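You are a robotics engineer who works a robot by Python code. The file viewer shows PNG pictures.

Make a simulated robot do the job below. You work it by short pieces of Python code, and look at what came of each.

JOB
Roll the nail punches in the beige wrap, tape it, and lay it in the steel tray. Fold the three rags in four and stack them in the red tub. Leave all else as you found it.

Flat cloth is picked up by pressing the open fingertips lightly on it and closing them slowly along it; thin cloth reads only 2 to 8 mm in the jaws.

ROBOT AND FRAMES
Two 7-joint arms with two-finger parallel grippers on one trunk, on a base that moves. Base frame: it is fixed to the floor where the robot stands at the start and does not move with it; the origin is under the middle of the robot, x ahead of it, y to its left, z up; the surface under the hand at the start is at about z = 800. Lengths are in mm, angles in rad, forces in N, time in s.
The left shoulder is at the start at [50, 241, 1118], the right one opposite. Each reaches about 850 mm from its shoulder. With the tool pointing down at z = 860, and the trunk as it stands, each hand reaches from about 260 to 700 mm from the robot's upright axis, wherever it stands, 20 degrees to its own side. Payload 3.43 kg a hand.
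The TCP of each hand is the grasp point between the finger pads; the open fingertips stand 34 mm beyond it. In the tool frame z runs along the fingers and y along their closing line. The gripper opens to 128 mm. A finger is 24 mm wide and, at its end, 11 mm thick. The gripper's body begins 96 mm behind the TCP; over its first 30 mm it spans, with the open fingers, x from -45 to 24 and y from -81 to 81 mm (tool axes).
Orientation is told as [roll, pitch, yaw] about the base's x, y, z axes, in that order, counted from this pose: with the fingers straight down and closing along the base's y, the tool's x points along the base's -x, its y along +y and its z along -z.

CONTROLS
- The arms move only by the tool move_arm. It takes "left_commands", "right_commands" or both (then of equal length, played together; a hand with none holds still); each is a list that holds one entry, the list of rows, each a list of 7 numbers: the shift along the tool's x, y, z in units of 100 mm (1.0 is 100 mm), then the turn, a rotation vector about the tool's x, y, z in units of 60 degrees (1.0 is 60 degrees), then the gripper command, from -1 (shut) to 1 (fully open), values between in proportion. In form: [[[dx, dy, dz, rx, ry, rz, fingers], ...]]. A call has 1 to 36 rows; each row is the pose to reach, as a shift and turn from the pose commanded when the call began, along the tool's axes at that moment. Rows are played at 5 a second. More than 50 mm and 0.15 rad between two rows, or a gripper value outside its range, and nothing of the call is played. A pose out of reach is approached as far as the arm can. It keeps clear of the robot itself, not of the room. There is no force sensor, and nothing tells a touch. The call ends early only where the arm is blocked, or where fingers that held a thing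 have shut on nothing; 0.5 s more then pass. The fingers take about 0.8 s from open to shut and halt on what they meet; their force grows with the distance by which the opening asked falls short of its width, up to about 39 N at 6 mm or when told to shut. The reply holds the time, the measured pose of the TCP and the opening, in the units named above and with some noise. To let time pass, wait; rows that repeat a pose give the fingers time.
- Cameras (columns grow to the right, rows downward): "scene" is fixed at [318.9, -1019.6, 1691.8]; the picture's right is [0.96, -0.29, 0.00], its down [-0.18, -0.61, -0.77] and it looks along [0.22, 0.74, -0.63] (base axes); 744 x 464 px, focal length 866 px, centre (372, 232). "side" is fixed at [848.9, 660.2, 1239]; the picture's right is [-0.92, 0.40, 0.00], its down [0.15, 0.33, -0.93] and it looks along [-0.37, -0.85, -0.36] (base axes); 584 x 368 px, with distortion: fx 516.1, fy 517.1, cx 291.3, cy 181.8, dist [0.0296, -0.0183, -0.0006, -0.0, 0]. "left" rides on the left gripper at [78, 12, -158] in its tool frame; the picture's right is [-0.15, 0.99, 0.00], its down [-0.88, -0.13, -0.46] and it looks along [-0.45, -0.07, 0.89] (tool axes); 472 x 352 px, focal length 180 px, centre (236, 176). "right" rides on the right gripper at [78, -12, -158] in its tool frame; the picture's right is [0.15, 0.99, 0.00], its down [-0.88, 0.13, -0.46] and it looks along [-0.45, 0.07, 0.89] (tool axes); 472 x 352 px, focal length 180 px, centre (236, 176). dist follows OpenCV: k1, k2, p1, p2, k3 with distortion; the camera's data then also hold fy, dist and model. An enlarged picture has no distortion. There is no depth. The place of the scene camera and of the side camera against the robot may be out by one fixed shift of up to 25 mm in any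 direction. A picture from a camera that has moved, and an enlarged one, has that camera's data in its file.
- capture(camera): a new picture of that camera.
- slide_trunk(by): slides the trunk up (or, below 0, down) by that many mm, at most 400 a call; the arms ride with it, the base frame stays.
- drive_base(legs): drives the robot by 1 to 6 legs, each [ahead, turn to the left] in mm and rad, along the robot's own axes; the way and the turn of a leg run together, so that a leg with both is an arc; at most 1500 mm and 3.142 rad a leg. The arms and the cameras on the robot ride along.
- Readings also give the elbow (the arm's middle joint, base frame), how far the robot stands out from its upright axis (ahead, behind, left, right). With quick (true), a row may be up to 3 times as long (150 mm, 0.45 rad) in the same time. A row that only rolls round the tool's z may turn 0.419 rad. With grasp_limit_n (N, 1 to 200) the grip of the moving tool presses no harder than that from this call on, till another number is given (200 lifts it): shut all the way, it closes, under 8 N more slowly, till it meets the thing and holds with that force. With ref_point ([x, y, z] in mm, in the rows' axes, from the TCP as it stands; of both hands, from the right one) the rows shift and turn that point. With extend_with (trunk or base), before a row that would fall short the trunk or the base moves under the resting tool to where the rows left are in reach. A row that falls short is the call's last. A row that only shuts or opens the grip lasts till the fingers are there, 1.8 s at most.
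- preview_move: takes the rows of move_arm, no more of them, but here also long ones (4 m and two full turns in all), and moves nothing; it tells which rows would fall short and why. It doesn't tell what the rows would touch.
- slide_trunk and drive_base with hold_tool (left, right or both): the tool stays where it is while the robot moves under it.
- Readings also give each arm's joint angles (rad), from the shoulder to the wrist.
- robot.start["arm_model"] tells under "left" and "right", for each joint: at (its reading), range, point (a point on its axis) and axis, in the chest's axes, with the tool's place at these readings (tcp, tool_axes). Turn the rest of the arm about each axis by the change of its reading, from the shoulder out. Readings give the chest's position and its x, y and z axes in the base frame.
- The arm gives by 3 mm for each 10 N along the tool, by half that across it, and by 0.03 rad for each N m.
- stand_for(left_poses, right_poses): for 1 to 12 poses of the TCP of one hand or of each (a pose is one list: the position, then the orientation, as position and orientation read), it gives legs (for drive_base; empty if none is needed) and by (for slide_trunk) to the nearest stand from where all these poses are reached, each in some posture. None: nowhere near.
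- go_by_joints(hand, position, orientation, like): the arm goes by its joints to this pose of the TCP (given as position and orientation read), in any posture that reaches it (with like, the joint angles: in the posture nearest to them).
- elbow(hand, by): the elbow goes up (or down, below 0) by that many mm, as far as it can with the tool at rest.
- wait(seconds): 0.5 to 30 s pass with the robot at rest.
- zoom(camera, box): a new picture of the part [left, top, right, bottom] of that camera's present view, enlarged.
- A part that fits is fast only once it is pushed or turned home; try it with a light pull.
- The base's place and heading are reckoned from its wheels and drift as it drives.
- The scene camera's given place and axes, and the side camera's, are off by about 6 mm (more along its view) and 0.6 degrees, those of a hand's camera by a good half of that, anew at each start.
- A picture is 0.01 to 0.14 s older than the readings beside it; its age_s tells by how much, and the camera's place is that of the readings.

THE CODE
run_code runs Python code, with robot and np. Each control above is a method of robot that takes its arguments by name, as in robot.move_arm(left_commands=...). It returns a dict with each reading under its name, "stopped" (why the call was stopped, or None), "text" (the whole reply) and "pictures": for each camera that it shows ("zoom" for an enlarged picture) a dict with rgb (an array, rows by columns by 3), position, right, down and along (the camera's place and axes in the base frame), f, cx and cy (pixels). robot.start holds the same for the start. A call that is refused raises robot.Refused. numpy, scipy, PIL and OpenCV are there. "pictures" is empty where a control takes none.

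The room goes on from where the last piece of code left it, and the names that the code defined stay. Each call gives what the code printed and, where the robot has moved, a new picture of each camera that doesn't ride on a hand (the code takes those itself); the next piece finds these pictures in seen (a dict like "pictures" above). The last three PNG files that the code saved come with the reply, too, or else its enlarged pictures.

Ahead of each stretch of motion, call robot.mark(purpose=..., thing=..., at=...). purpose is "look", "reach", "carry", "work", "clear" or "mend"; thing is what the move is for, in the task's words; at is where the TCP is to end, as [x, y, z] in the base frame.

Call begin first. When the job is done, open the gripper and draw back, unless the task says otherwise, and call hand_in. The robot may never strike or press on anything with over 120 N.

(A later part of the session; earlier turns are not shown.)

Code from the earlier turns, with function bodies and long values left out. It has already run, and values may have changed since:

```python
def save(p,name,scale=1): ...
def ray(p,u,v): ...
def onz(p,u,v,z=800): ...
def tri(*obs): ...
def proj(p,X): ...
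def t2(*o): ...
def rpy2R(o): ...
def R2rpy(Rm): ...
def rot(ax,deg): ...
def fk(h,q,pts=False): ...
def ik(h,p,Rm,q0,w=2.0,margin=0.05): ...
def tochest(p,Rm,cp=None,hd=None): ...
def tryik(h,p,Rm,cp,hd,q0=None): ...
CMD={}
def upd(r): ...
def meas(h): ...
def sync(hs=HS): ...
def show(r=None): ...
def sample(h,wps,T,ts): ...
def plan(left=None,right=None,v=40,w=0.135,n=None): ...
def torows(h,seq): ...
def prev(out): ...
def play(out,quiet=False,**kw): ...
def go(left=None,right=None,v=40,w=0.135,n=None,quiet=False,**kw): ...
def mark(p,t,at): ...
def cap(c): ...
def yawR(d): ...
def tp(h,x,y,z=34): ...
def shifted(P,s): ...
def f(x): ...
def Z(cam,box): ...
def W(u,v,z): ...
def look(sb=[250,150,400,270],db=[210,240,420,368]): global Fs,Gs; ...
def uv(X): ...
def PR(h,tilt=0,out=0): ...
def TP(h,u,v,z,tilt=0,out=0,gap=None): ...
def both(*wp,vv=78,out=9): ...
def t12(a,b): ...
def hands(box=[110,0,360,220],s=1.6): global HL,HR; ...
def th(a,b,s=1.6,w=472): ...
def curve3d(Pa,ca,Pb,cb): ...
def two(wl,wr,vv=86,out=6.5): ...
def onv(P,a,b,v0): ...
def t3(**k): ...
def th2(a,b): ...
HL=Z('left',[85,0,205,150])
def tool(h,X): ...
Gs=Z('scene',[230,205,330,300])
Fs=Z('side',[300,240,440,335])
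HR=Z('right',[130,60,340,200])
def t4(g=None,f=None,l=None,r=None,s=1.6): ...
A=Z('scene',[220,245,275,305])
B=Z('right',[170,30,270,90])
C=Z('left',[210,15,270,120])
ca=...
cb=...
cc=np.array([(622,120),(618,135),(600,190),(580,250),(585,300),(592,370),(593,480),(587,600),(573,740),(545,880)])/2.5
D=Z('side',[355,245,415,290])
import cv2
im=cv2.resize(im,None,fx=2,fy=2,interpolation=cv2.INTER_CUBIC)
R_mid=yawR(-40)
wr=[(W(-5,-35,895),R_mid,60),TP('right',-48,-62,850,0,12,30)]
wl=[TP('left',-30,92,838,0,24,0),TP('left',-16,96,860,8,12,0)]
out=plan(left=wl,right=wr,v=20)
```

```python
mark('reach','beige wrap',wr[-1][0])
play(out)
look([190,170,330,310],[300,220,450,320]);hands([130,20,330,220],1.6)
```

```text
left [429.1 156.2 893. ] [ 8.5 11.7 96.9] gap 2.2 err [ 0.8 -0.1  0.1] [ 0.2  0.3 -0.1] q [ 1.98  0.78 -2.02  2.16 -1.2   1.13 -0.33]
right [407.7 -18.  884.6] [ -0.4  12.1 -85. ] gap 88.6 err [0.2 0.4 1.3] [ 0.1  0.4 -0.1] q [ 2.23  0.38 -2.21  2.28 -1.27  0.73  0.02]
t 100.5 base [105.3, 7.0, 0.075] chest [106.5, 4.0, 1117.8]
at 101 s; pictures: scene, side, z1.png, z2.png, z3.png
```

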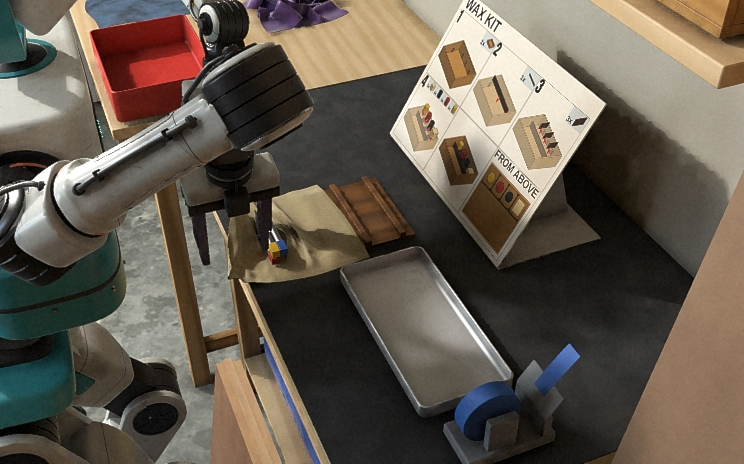

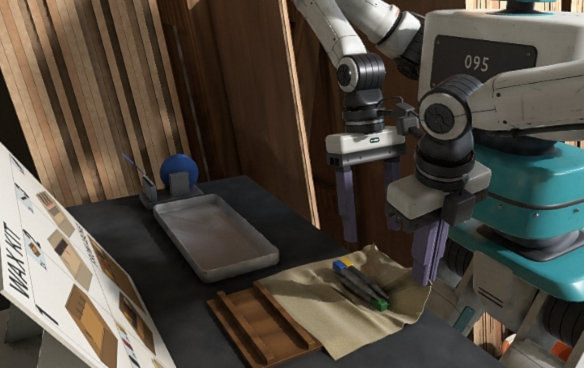

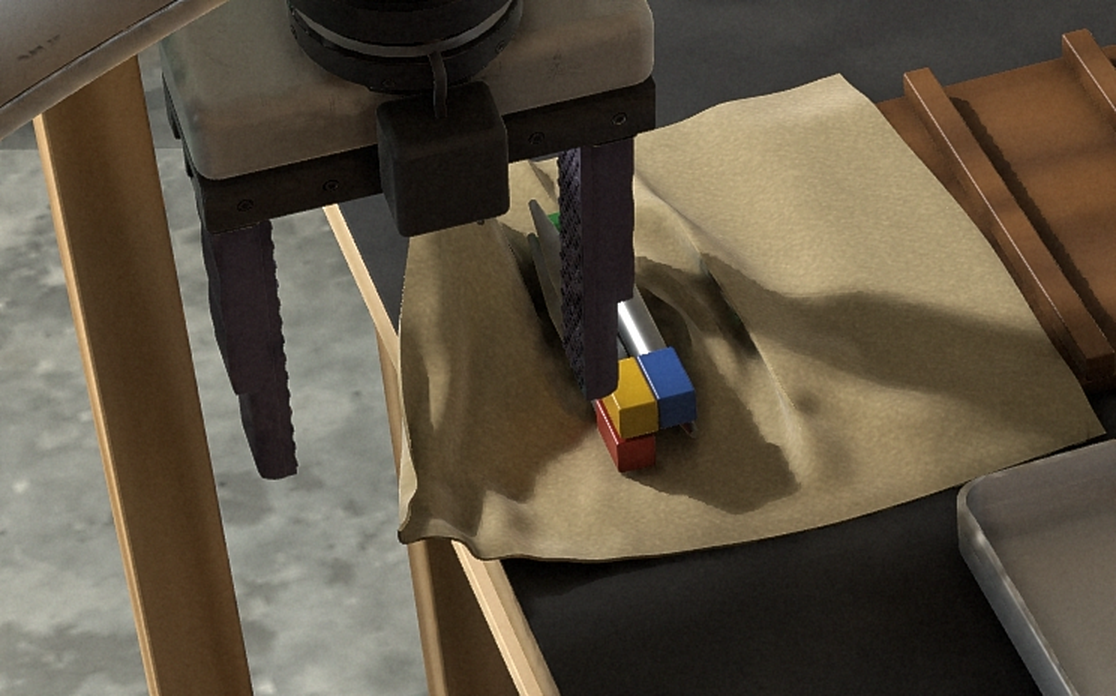

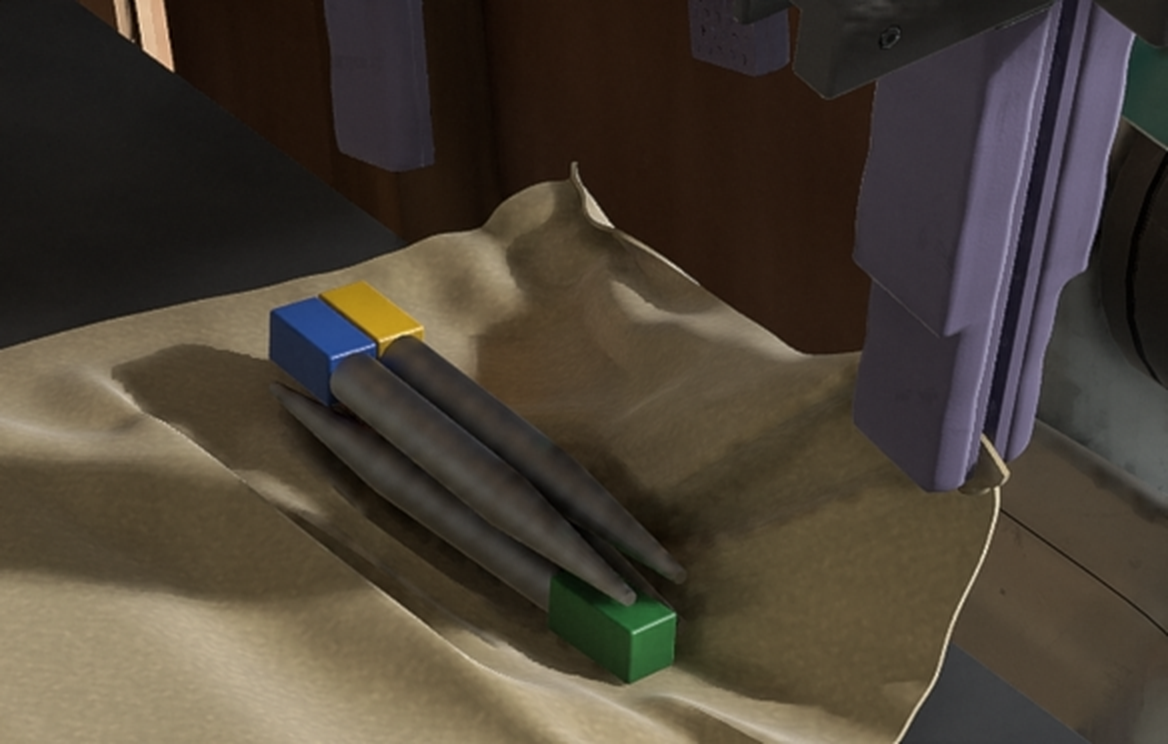

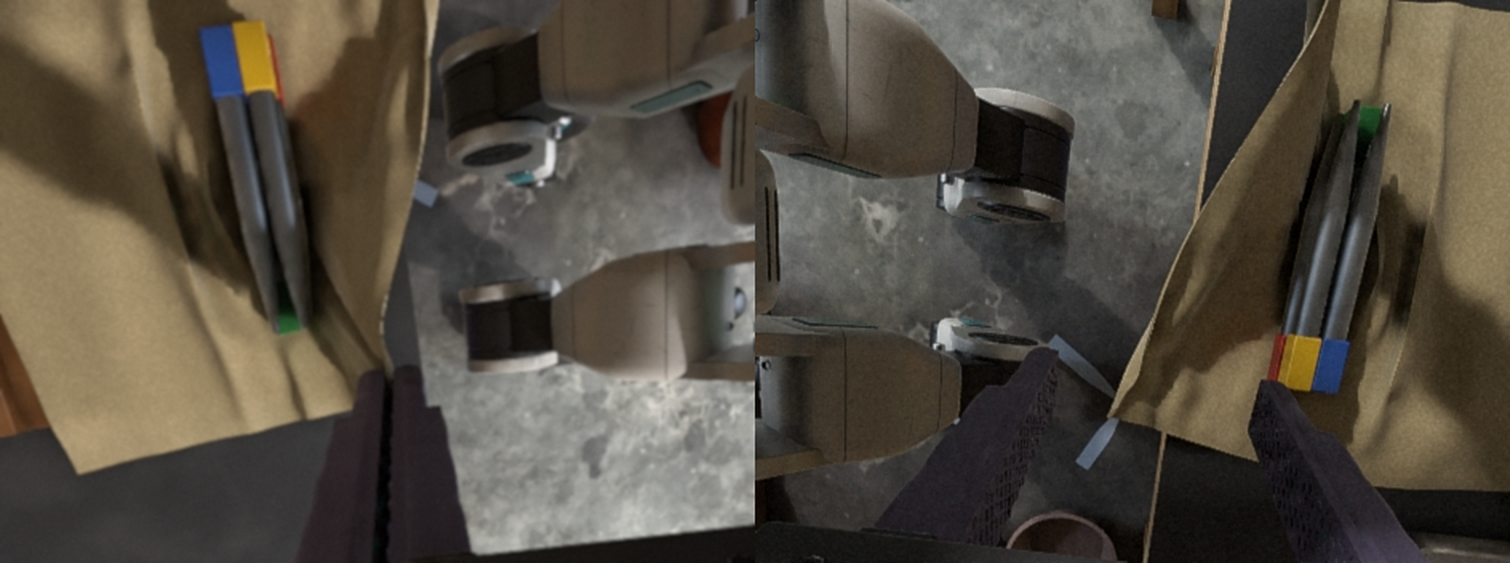

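```python
B=Z('right',[195,115,275,195]);save(B,'b.png',2)
D=Z('side',[360,235,420,280]);save(D,'a.png',2)
A=Z('scene',[215,235,265,290]);save(A,'c.png',1.3)
show()
```

```text
left [429.1 156.2 893. ] [ 8.5 11.7 96.9] gap 2.2 err [ 0.8 -0.1  0.1] [ 0.2  0.3 -0.1] q [ 1.98  0.78 -2.02  2.16 -1.2   1.13 -0.33]
right [407.7 -18.  884.6] [ -0.4  12.1 -85. ] gap 88.6 err [0.2 0.4 1.3] [ 0.1  0.4 -0.1] q [ 2.23  0.38 -2.21  2.28 -1.27  0.73  0.02]
t 100.5 base [105.3, 7.0, 0.075] chest [106.5, 4.0, 1117.8]
at 104 s; pictures: b.png, a.png, c.png
```

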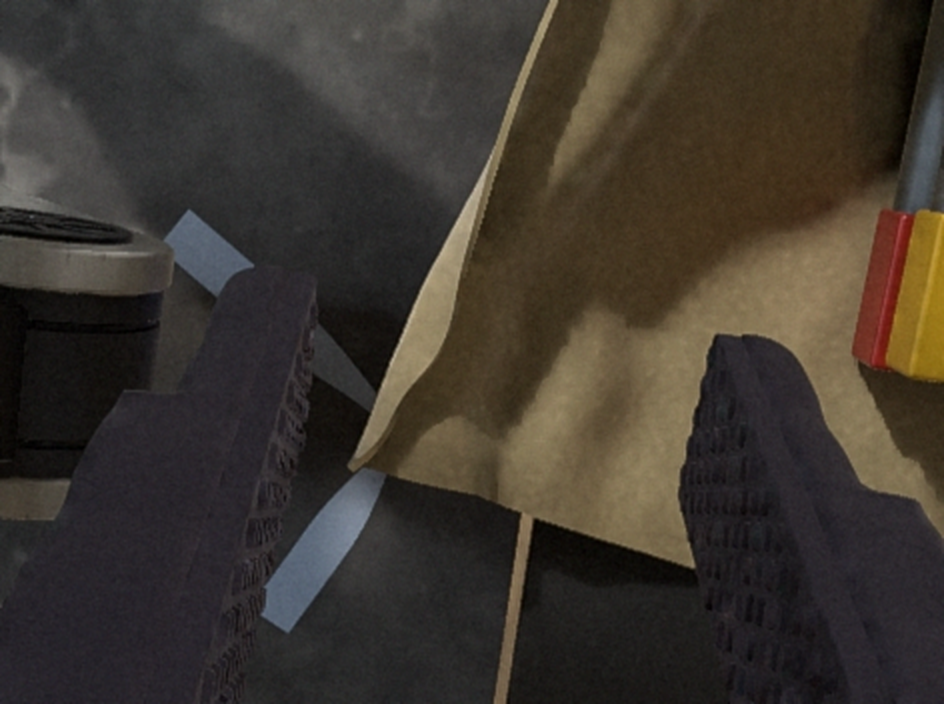

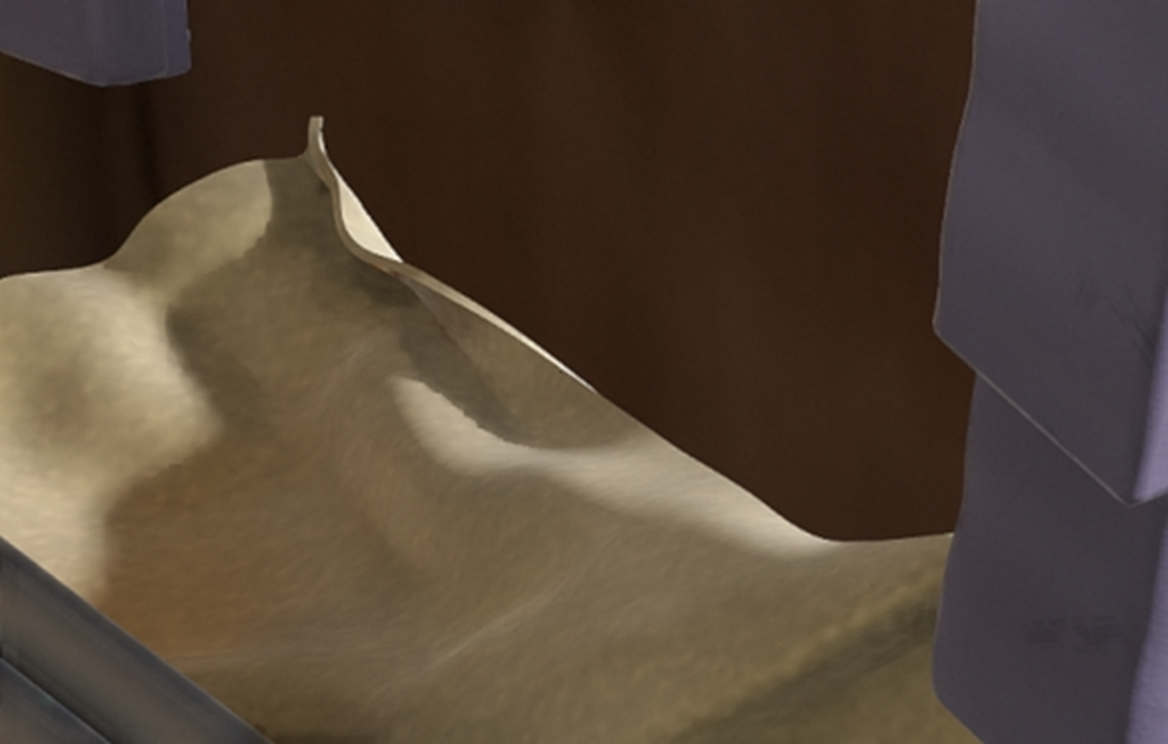

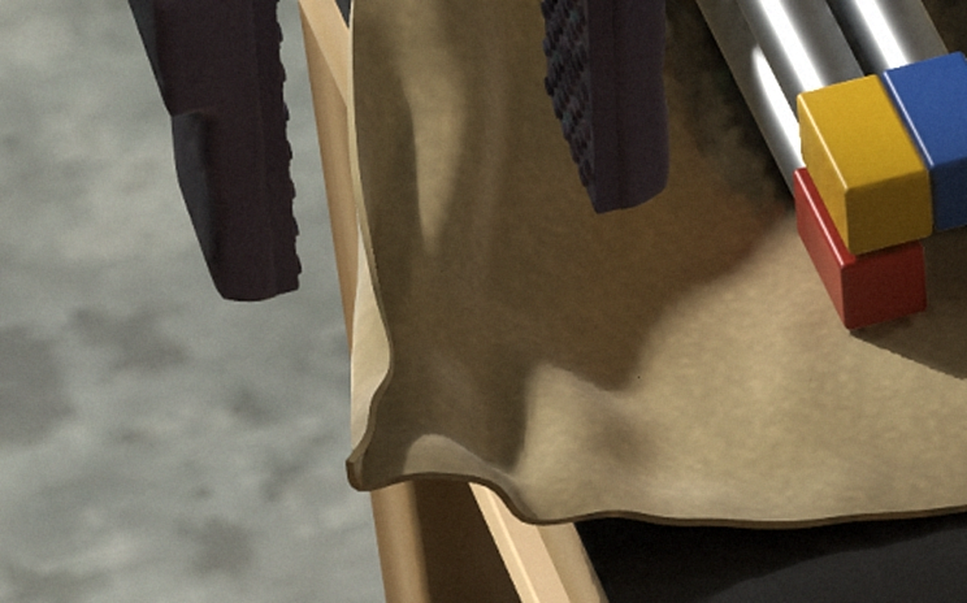

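```python
ca=np.array([(352,467),(380,445),(400,410),(425,375),(447,340),(462,290),(478,225),(495,165),(520,85),(550,5)])/2
cb=np.array([(316,110),(316,150),(334,190),(342,230),(362,258),(410,272),(470,305),(540,350),(600,395),(700,462),(800,530),(830,541),(950,533)])/2
curve3d(B,ca,D,cb)
X,e=tri((B,352/2,467/2),(D,316/2,118/2),(A,352/1.3,462/1.3));print(uv(X),e)
for px in [(357,488),(400,478),(440,474),(480,480),(510,503),(535,522),(600,515)]:
    print(px,onv(A,px[0]/1.3,px[1]/1.3,-88))
```

```text
[-64.7 -78.3 824.7] [0.7, 0.7]
[-60.9 -73.7 827.7] [0.7, 0.7]
[-58.2 -68.8 827.1] [0.0, 0.0]
[-55.3 -63.3 826.4] [0.0, 0.0]
[-52.7 -57.9 825.5] [0.0, 0.0]
[-51.5 -50.6 823.1] [0.0, 0.0]
[-50.6 -40.9 825.8] [0.1, 0.1]
[-49.5 -32.2 827.4] [0.1, 0.1]
[-47.8 -21.1 829.1] [0.0, 0.0]
[-45.3 -10.2 830.9] [0.0, 0.0]
[-65.6 -79.8 821.5] [1.5, 1.4, 1.0]
(357, 488) [-67.1 -88.  822.7]
(400, 478) [-61.  -88.  822.5]
(440, 474) [-55.5 -88.  821.4]
(480, 480) [-50.1 -88.  818.4]
(510, 503) [-46.4 -88.  812.8]
(535, 522) [-43.2 -88.  808.1]
(600, 515) [-34.  -88.  806.3]
at 104 s; pictures: none, as the robot has not moved
```

```python
wr=[TP('right',-56,-62,835,0,12,28),TP('right',-56,-62,812,0,12,28)]
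mark('reach','beige wrap',wr[-1][0])
go(right=wr,v=12,n=[3,2],grasp_limit_n=25)
go(right=[TP('right',-53,-62,812,0,12,12),TP('right',-51,-62,812,0,12,0),TP('right',-51,-62,812,0,12,0)],n=[2,1,1])
look([190,170,330,310],[300,220,450,320]);hands([130,20,330,220],1.6)
```

```text
left [429.  156.3 892.7] [ 8.5 11.7 96.9] gap 2.2 err [ 0.7 -0.  -0.2] [ 0.2  0.3 -0.1] q [ 1.98  0.78 -2.02  2.16 -1.2   1.13 -0.33]
right [399.3 -18.1 845.9] [  0.   12.1 -84.8] gap 28.4 err [-0.2  1.1  0.6] [0.1 0.  0. ] q [ 2.17  0.3  -2.3   2.3  -1.46  0.62  0.18]
t 105.2 base [105.3, 7.0, 0.075] chest [106.6, 4.0, 1117.8]
left [429.  156.3 892.7] [ 8.5 11.7 96.9] gap 2.2 err [ 0.7 -0.  -0.2] [ 0.2  0.3 -0.1] q [ 1.98  0.78 -2.02  2.16 -1.2   1.13 -0.33]
right [404.5 -18.3 845.8] [  0.   12.1 -84.7] gap 2.9 err [0.  0.4 0.5] [0.1 0.  0.1] q [ 2.16  0.31 -2.29  2.29 -1.44  0.63  0.15]
t 106.4 base [105.3, 7.0, 0.075] chest [106.5, 3.9, 1117.8]
at 106 s; pictures: scene, side, z1.png, z2.png, z3.png
```

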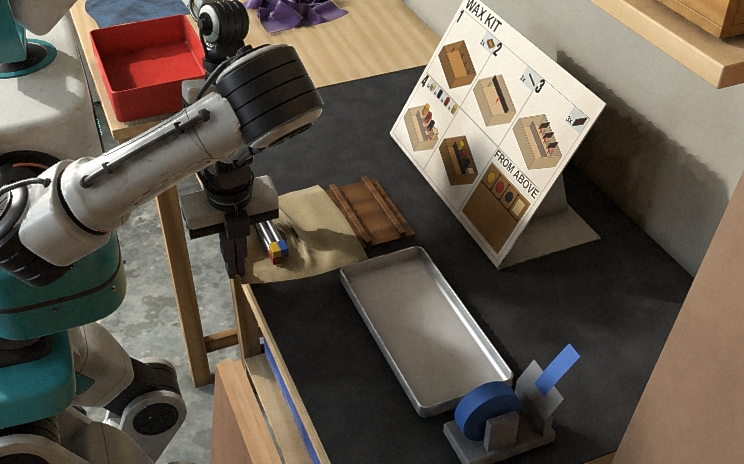

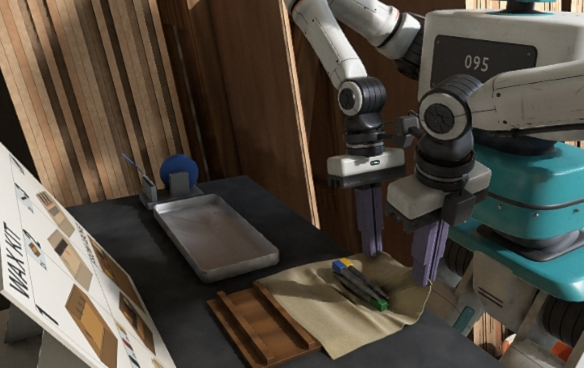

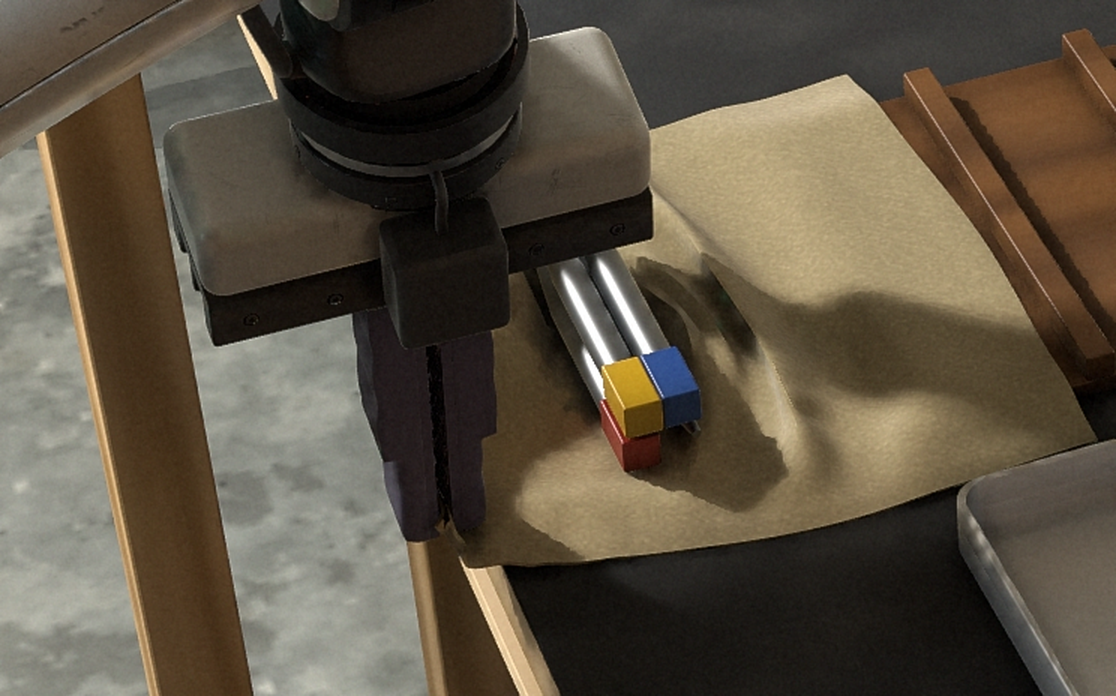

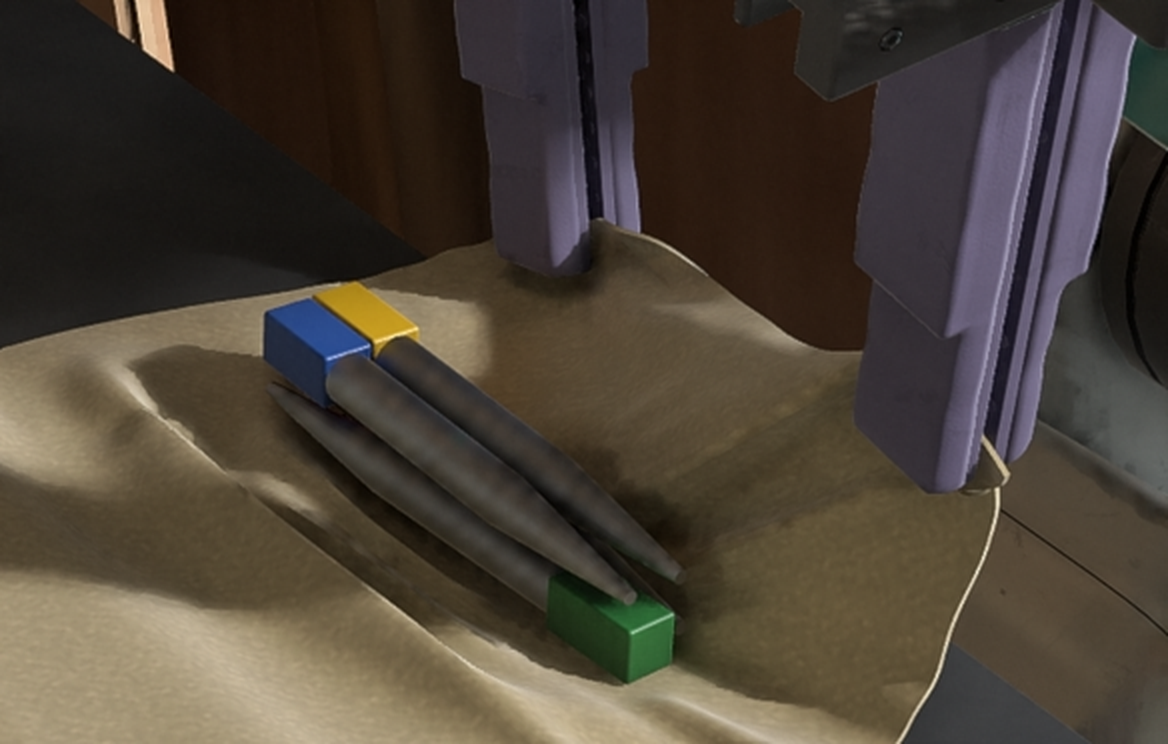

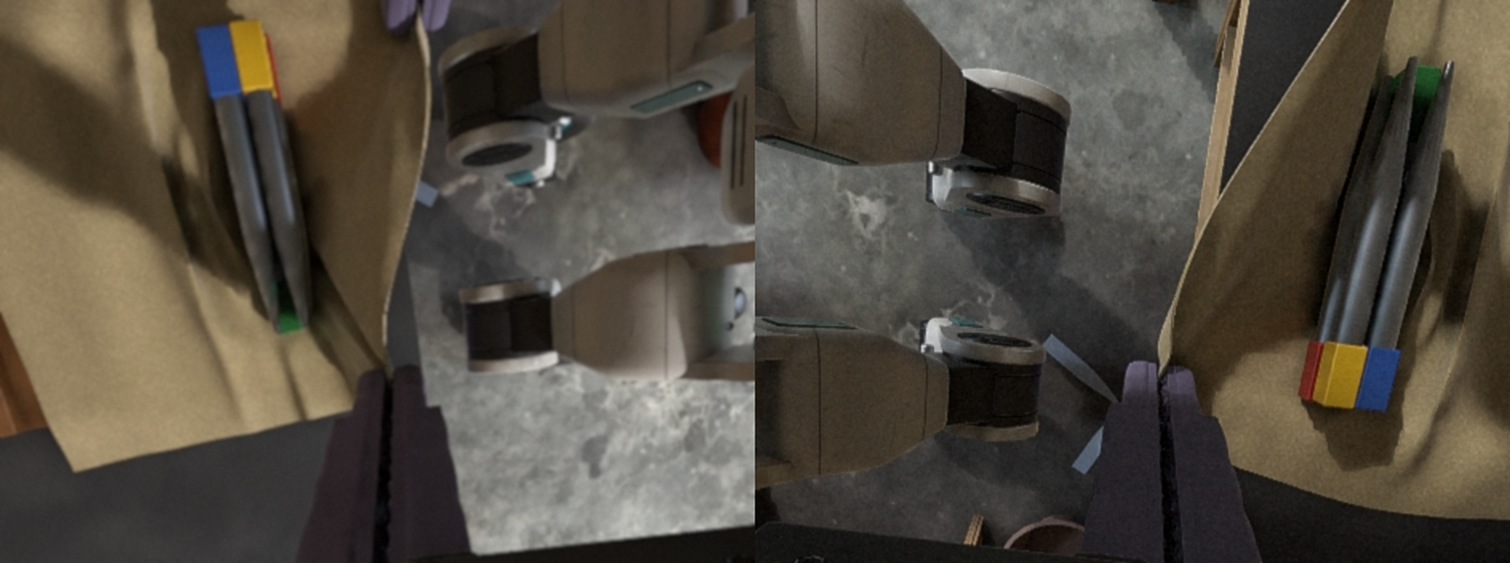

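```python
print('yel top rear R',t4(g=(618,405),f=(357,283),l=(258,20),r=(1315,405)))
print('blue top front R',t4(g=(700,391),f=(264,313),l=(197,27),r=(1385,410)))
print('blue top front inner',t4(g=(678,347),f=(328,360),l=(213,98),r=(1400,350)))
print('green top front L',t4(f=(630,635),l=(277,333),r=(1440,67)))
print('green top rear L',t4(f=(672,614),l=(303,327),r=(1415,65)))
print('yellow tip',t4(f=(680,576),l=(309,325),r=(1412,58)))
print('blue tip',t4(f=(628,598),l=(272,331),r=(1450,63)))
print('red bottom rear', uv(onz(Gs,623/1.5,470/1.5,801)))
```

```text
yel top rear R (array([ 12.8, -53.9, 825.3]), array([0.8, 0.8, 0.2, 0.3]))
blue top front R (array([ 38.6, -53.5, 824.6]), array([1.3, 0.2, 2.1, 2.6]))
blue top front inner (array([ 38.2, -29.7, 824.6]), array([1.7, 0.7, 2.2, 2.3]))
green top front L (array([ 32. ,  67.5, 813.3]), array([1. , 2. , 1.8]))
green top rear L (array([ 21. ,  66.4, 814.4]), array([1.5, 3.2, 3. ]))
yellow tip (array([ 17.5,  65.2, 820.9]), array([1.2, 2.8, 2.3]))
blue tip (array([ 32.3,  66. , 820.8]), array([0.9, 1.5, 1.2]))
red bottom rear [ 11.1 -56.2 801. ]
at 106 s; pictures: none, as the robot has not moved
```

```python
L=[(-16,97,858,10,11),(-12,100,858,14,9),(10,102,863,22,8),(32,102,857,30,8),(46,102,842,36,8)]
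Rr=[(-38,-65,836,5,11),(-12,-70,858,14,9),(10,-72,863,22,8),(32,-72,857,30,8),(46,-72,842,36,8)]
wl=[TP('left',*x,0) for x in L];wr=[TP('right',*x,0) for x in Rr]
out=plan(left=wl,right=wr,v=13,w=0.1)
r=robot.preview_move(**{h+'_commands':[torows(h,s)] for h,s in out.items()});print(len(out['left']),r['text'][:300])
if 'every row' in r['text']:
    mark('work','beige wrap',wr[-1][0]);play(out)
    look([210,170,370,310],[260,220,430,340]);hands([130,20,330,220],1.6)
```

```text
14 every row is in reach
left [504.9 166.9 868.8] [36.3  6.4 99.9] gap 2.2 err [ 0.1 -0.1 -0.4] [ 0.   0.1 -0. ] q [ 1.7   0.45 -1.99  1.32 -0.81  1.6  -0.78]
right [521.4 -15.1 870.3] [-36.3   6.4 -89.7] gap 2.5 err [-0.1  0.7  1.1] [-0.   0.1 -0.2] q [ 1.74  0.21 -2.07  1.18 -0.66  1.54 -0.78]
t 109.9 base [105.3, 7.0, 0.075] chest [106.1, 3.9, 1118.0]
at 110 s; pictures: scene, side, z1.png, z2.png, z3.png
```

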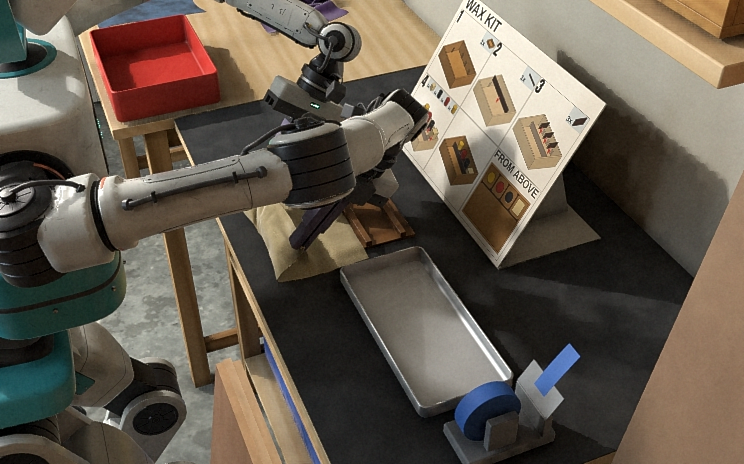

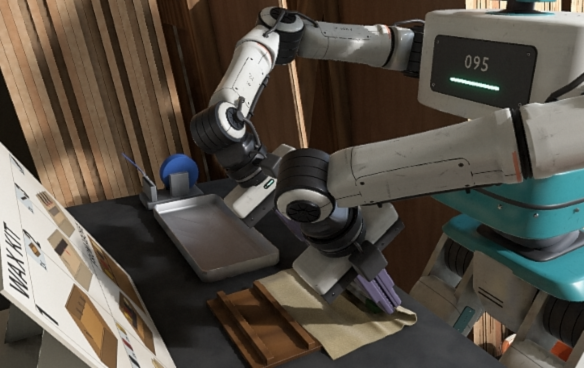

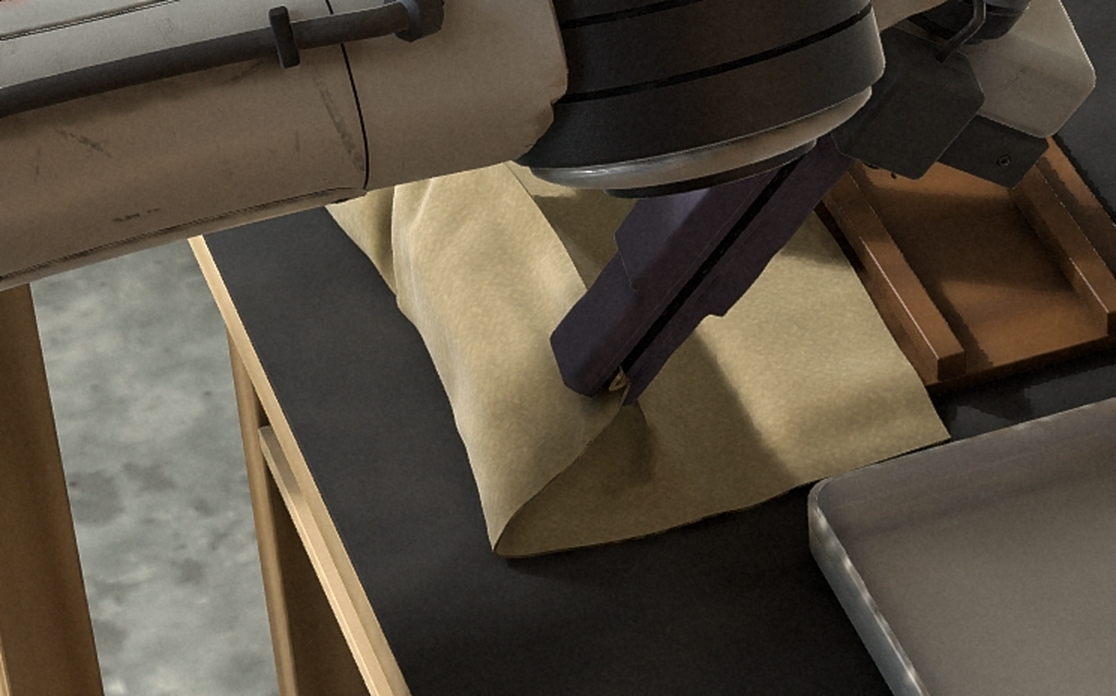

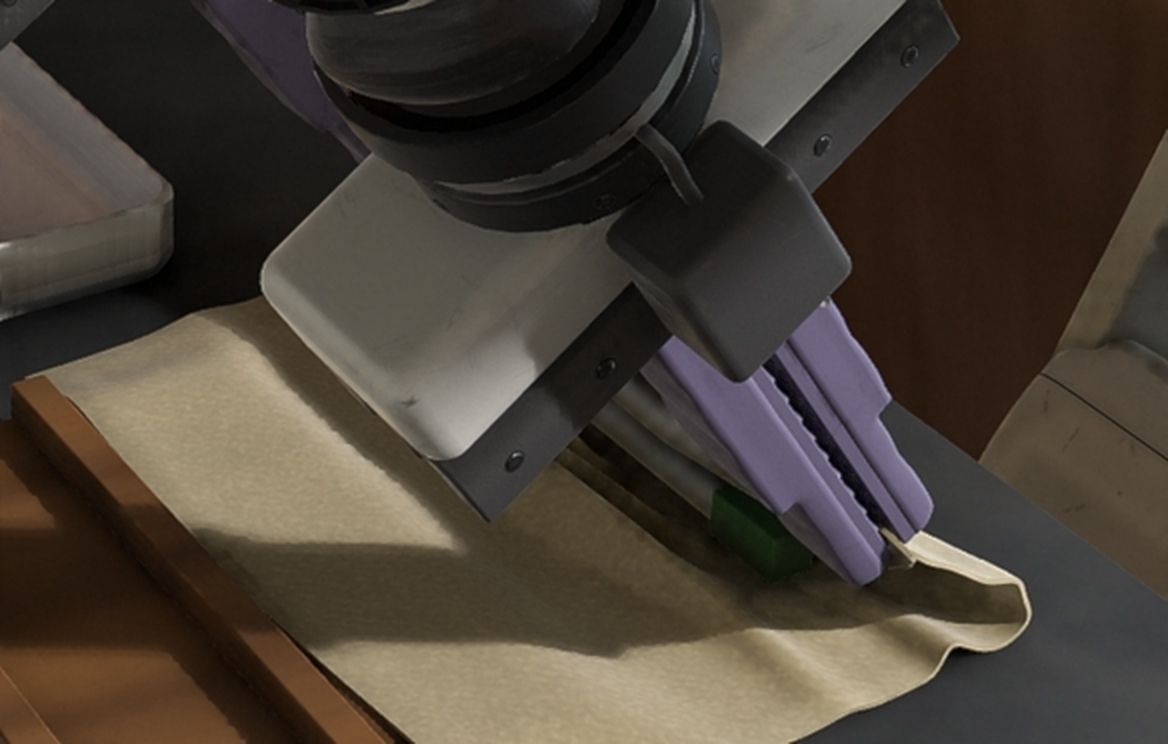

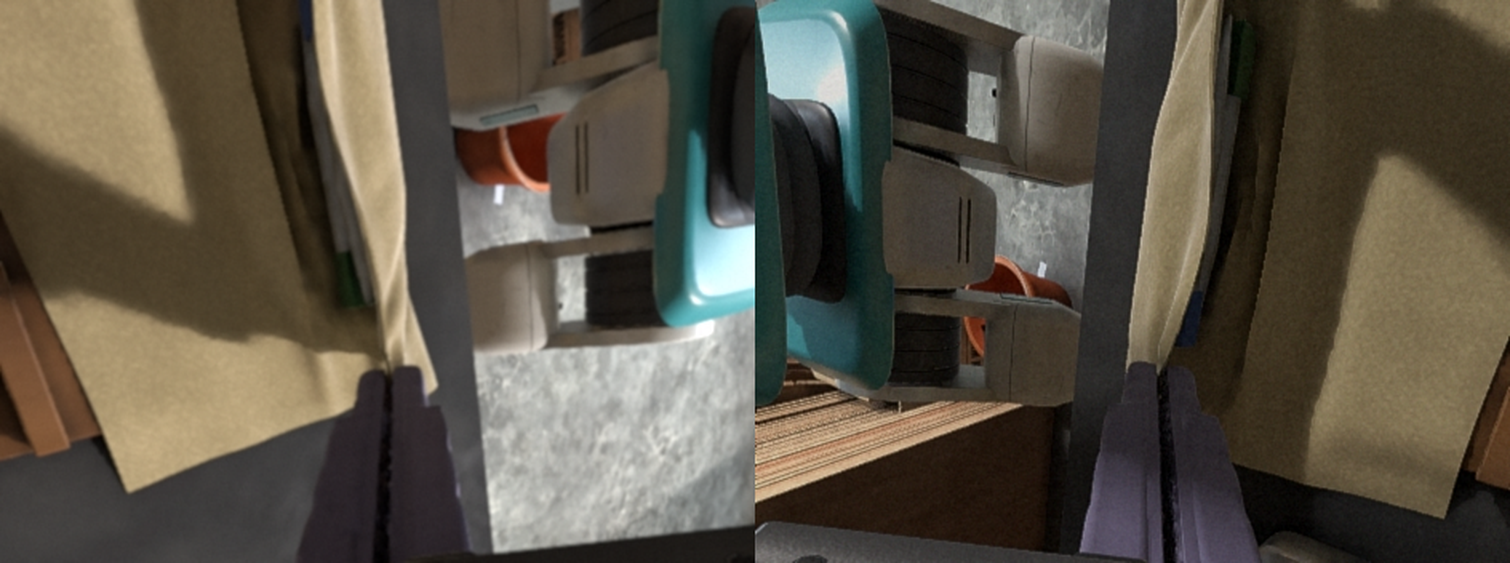

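```python
for px in [(397,300),(440,380),(470,460),(495,550)]:
    print(px,uv(onz(Gs,px[0]/1.5,px[1]/1.5,803)),uv(onz(Gs,px[0]/1.5,px[1]/1.5,812)))
print('green bottom front L',t4(f=(768,581),l=(340,308),r=(1256,27)))
for nm,X in dict(gb=W(32,67.5,801),gt=W(32,67.5,813.3),bt=W(38.6,-53.5,824.6),bb=W(38.6,-53.5,812.6)).items():
    print(nm,np.round(np.array(proj(Fs,X))*2),np.round(np.array(proj(HL,X))*1.6),np.round((np.array(proj(HR,X))+[472,0])*1.6))
A=Z('right',[205,20,285,160]);B=Z('left',[180,20,260,160]);save(np.hstack([B['rgb'][:,110:360],A['rgb'][:,110:360]]),'a.png',2.5)
```

```text
(397, 300) [ 11.7  33.  803. ] [  9.4  22.1 812. ]
(440, 380) [ 13.2 -11.9 803. ] [ 10.8 -22.4 812. ]
(470, 460) [ 10.8 -53.4 803. ] [  8.5 -63.4 812. ]
(495, 550) [  5.7 -96.9 803. ] [   3.4 -106.5  812. ]
green bottom front L (array([ 43.6,  68.1, 802.9]), array([0.6, 1.8, 1.4]))
gb [805. 570.] [358. 306.] [1229.   39.]
gt [808. 525.] [372. 306.] [1215.   24.]
bt [503. 261.] [318. -52.] [1165.  345.]
bb [502. 301.] [303. -33.] [1179.  344.]
at 110 s; pictures: a.png
```

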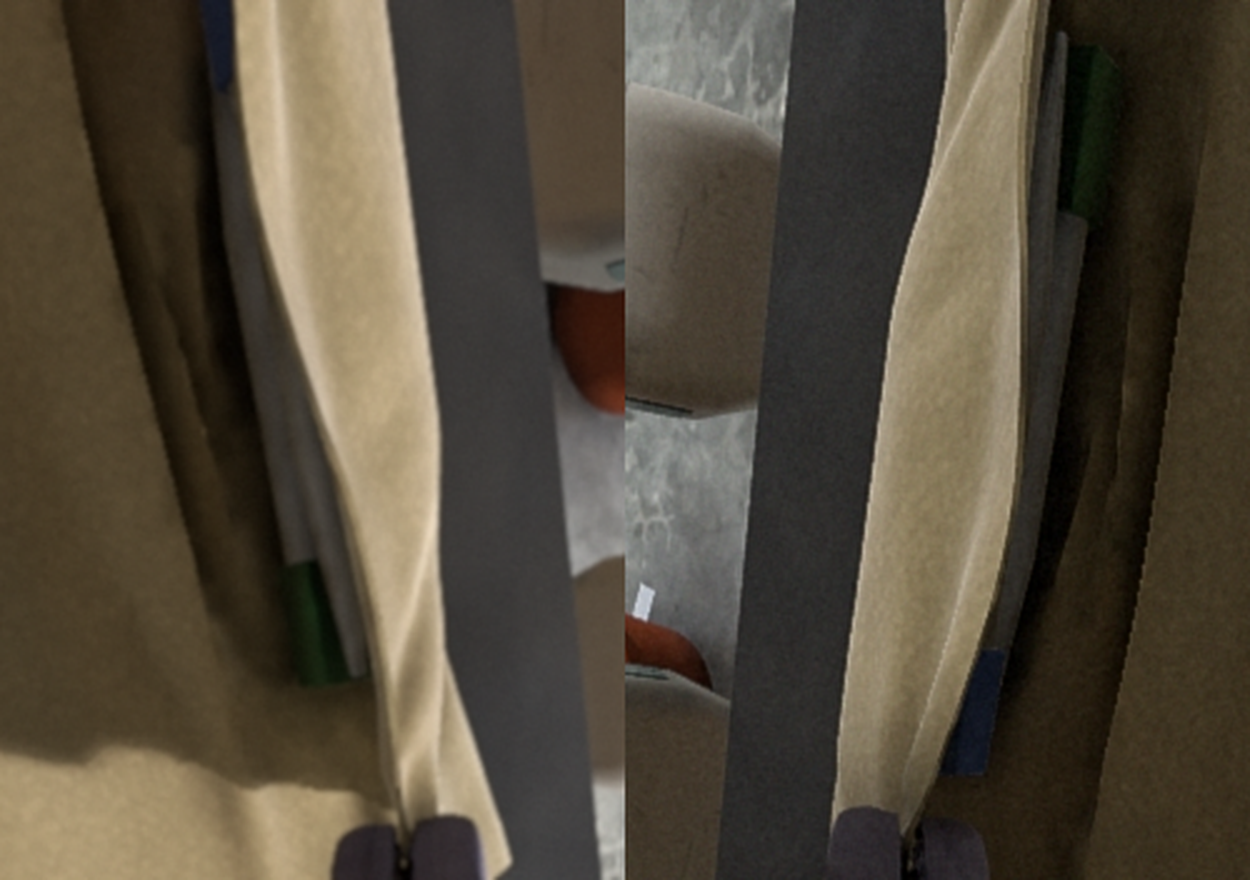

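```python
def tb(l,r):
    X,e=tri((B,l[0]/2.5+110,l[1]/2.5),(A,(r[0]-625)/2.5+110,r[1]/2.5));return uv(X),e
print('blue tip',tb((357,672),(1062,35)))
print('blue head inner low corner',tb((218,90),(1005,650)))
print('green head outer low',tb((302,685),(1118,62)))
print('green head inner low',tb((285,565),(1098,228)))
print('far corners',uv(onz(HL,128/1.6,492/1.6,801)),uv(onz(HR,1445/1.6-472,518/1.6,802)))
print('pleat ridge',[uv(onz(HR,x/1.6-472,y/1.6,808)) for x,y in [(1290,60),(1275,200),(1250,350)]])
C=Z('scene',[250,215,330,290]);save(C,'a.png',1.3)
```

```text
blue tip (array([ 43.2,  64.3, 825.7]), [1.7, 1.7])
blue head inner low corner (array([ 46.7, -29. , 816.5]), [1.8, 1.8])
green head outer low (array([ 46.8,  65.8, 811.6]), [1.3, 1.3])
green head inner low (array([ 44.7,  43.5, 806.8]), [2.4, 2.4])
far corners [146.1 118.7 801. ] [159.2 -95.4 802. ]
pleat ridge [array([ 63. ,  55.6, 808. ]), array([ 68.3,   8.8, 808. ]), array([ 70.9, -49.8, 808. ])]
at 110 s; pictures: a.png
```

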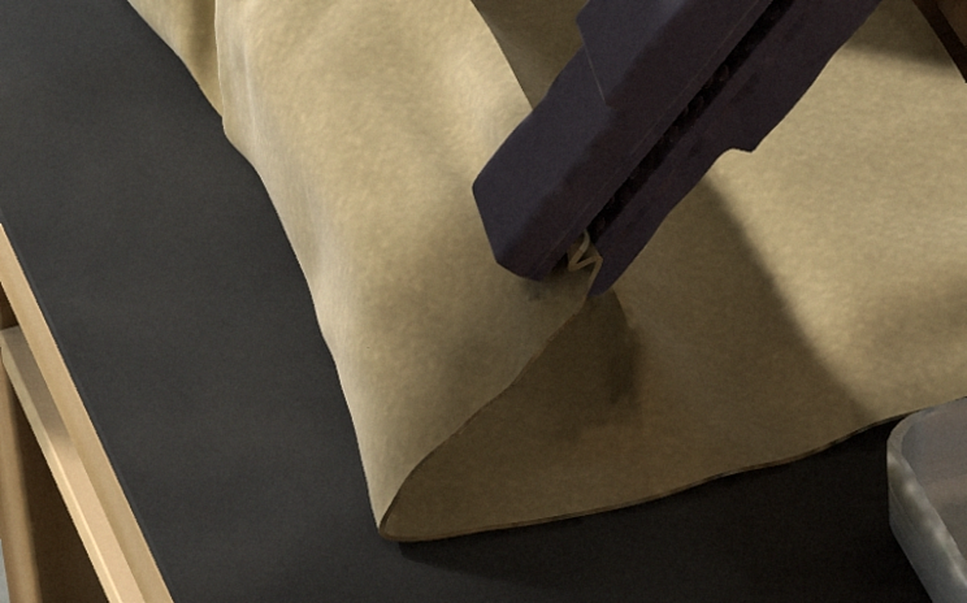

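```python
P_=[(53,832,36),(55,821,35),(53,813,33)]
wl=[TP('left',u,102,z,t,8,0) for u,z,t in P_];wr=[TP('right',u,-72,z,t,8,0) for u,z,t in P_]
mark('work','beige wrap',wr[-1][0]);go(left=wl,right=wr,v=8)
look([230,180,370,300],[260,220,430,340]);hands([130,20,330,220],1.6)
```

```text
left [510.6 167.4 840.7] [33.7  6.7 99.7] gap 2.2 err [ 0.2 -0.1 -0.5] [-0.1  0.4  0.1] q [ 1.66  0.45 -2.    1.32 -0.86  1.53 -0.8 ]
right [527.  -13.9 842.9] [-33.3   6.7 -89.4] gap 2.5 err [0.  1.4 1.7] [ 0.   0.  -0.2] q [ 1.7   0.2  -2.09  1.19 -0.72  1.47 -0.78]
t 111.7 base [105.3, 7.0, 0.075] chest [106.3, 3.9, 1118.0]
at 112 s; pictures: scene, side, z1.png, z2.png, z3.png
```

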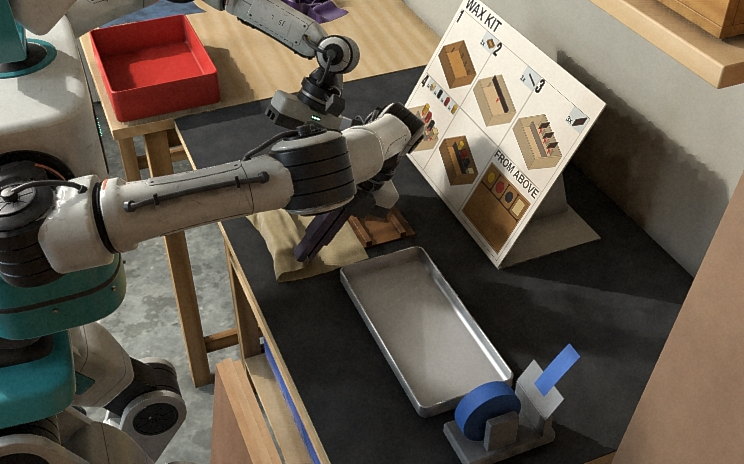

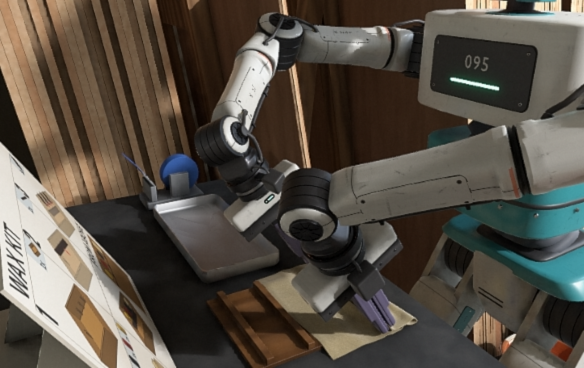

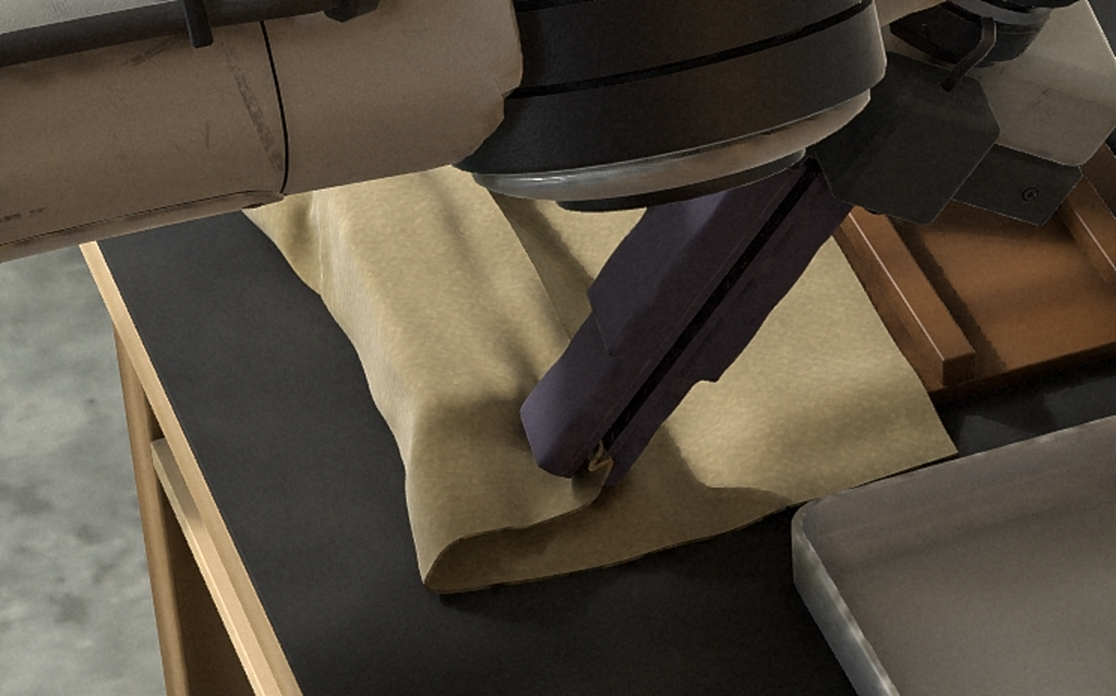

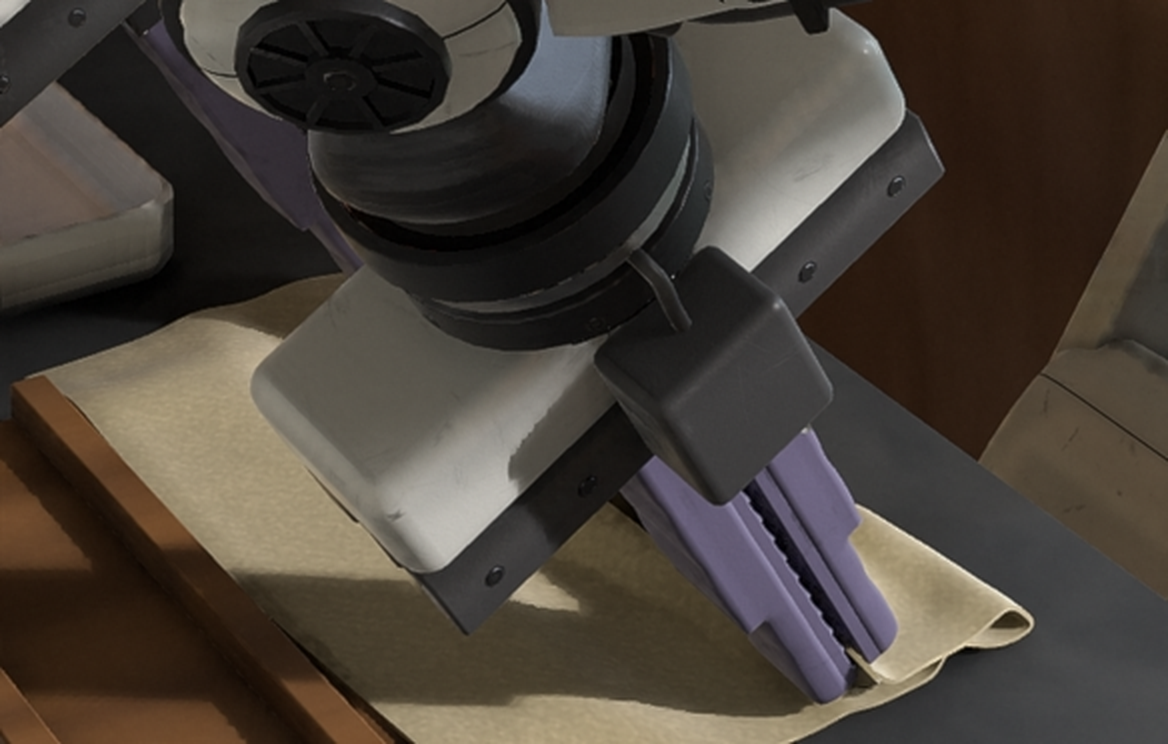

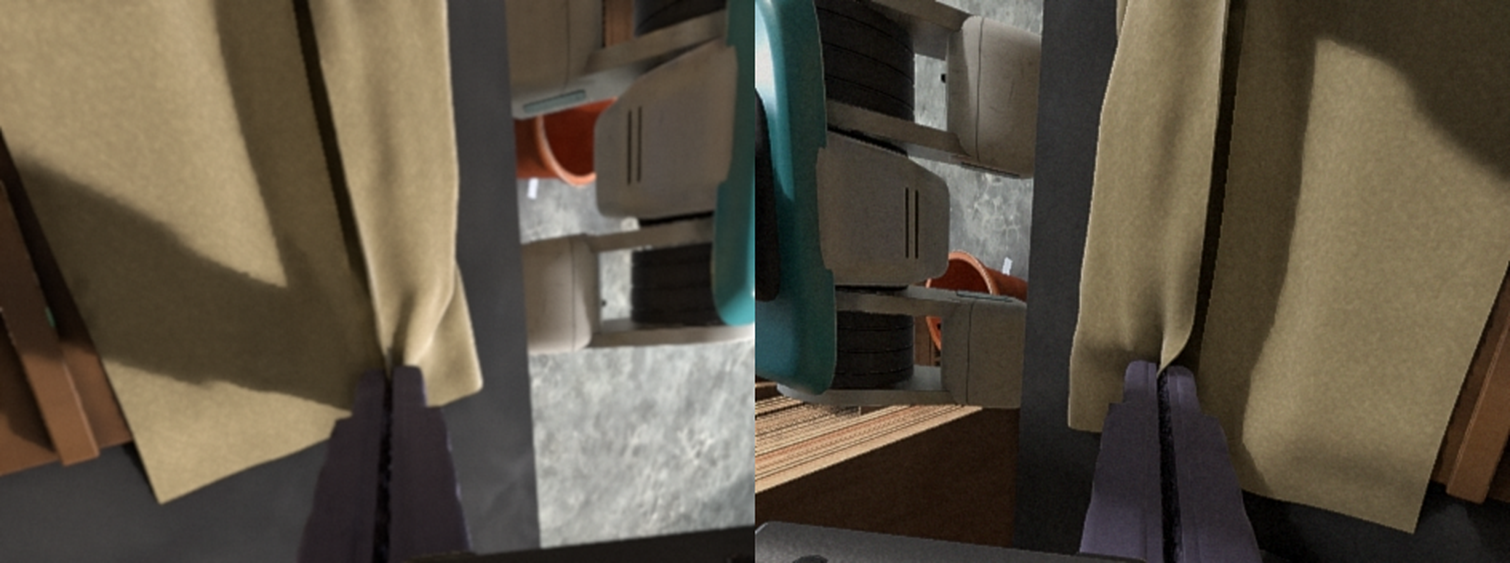

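```python
ca=np.array([(470,170),(500,207),(530,255),(552,305),(572,338)])/1.5
cb=np.array([(1229,-20),(1228,0),(1221,85),(1212,170),(1203,250),(1192,330),(1175,358)])/1.6-[472,0]
curve3d(Gs,ca,HR,cb)
print('rear',[uv(onz(Gs,x/1.5,y/1.5,803)) for x,y in [(323,295),(360,360),(405,465),(425,588)]])
print('rear top ridge R',[uv(onz(HR,x/1.6-472,y/1.6,820)) for x,y in [(1105,100),(1095,200),(1080,300)]])
print('far R',t4(g=(956,455),r=(1414,533)))
print('far edge R',[uv(onz(HR,x/1.6-472,y/1.6,806)) for x,y in [(1414,533),(1440,450),(1470,365),(1505,270)]])
print('far edge L',[uv(onz(HL,x/1.6,y/1.6,805)) for x,y in [(162,502),(135,445),(80,310),(40,215),(5,135)]])
print('rail R',uv(onz(HR,1448/1.6-472,490/1.6,816)),'rail L',uv(onz(HL,96/1.6,455/1.6,816)))
```

```text
[ 64.6  48.3 820.7] [0.1, 0.1]
[ 67.1  27.4 821.7] [0.1, 0.1]
[ 68.4   3.9 821.2] [0.0, 0.0]
[ 68.2 -15.9 818.2] [0.1, 0.1]
[ 68.8 -32.  818.4] [0.0, 0.0]
rear [array([ 14.2,  30.6, 803. ]), array([ 15.8,  -1.1, 803. ]), array([ 14.4, -48.7, 803. ]), array([  4.9, -98.4, 803. ])]
rear top ridge R [array([ 19.4,  33. , 820. ]), array([ 1.94e+01, -5.00e-01,  8.20e+02]), array([ 16.8, -38.7, 820. ])]
far R (array([158.5, -96.5, 798.5]), array([0.9, 0.9]))
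far edge R [array([159.1, -93.8, 806. ]), array([158.2, -63.6, 806. ]), array([158.2, -35.7, 806. ]), array([158.6,  -7.8, 806. ])]
far edge L [array([145.9, 117.1, 805. ]), array([148.3,  95.3, 805. ]), array([151. ,  51.4, 805. ]), array([152.8,  25. , 805. ]), array([154.6,   5.2, 805. ])]
rail R [163.6 -72.7 816. ] rail L [159.4  92.6 816. ]
at 112 s; pictures: none, as the robot has not moved
```

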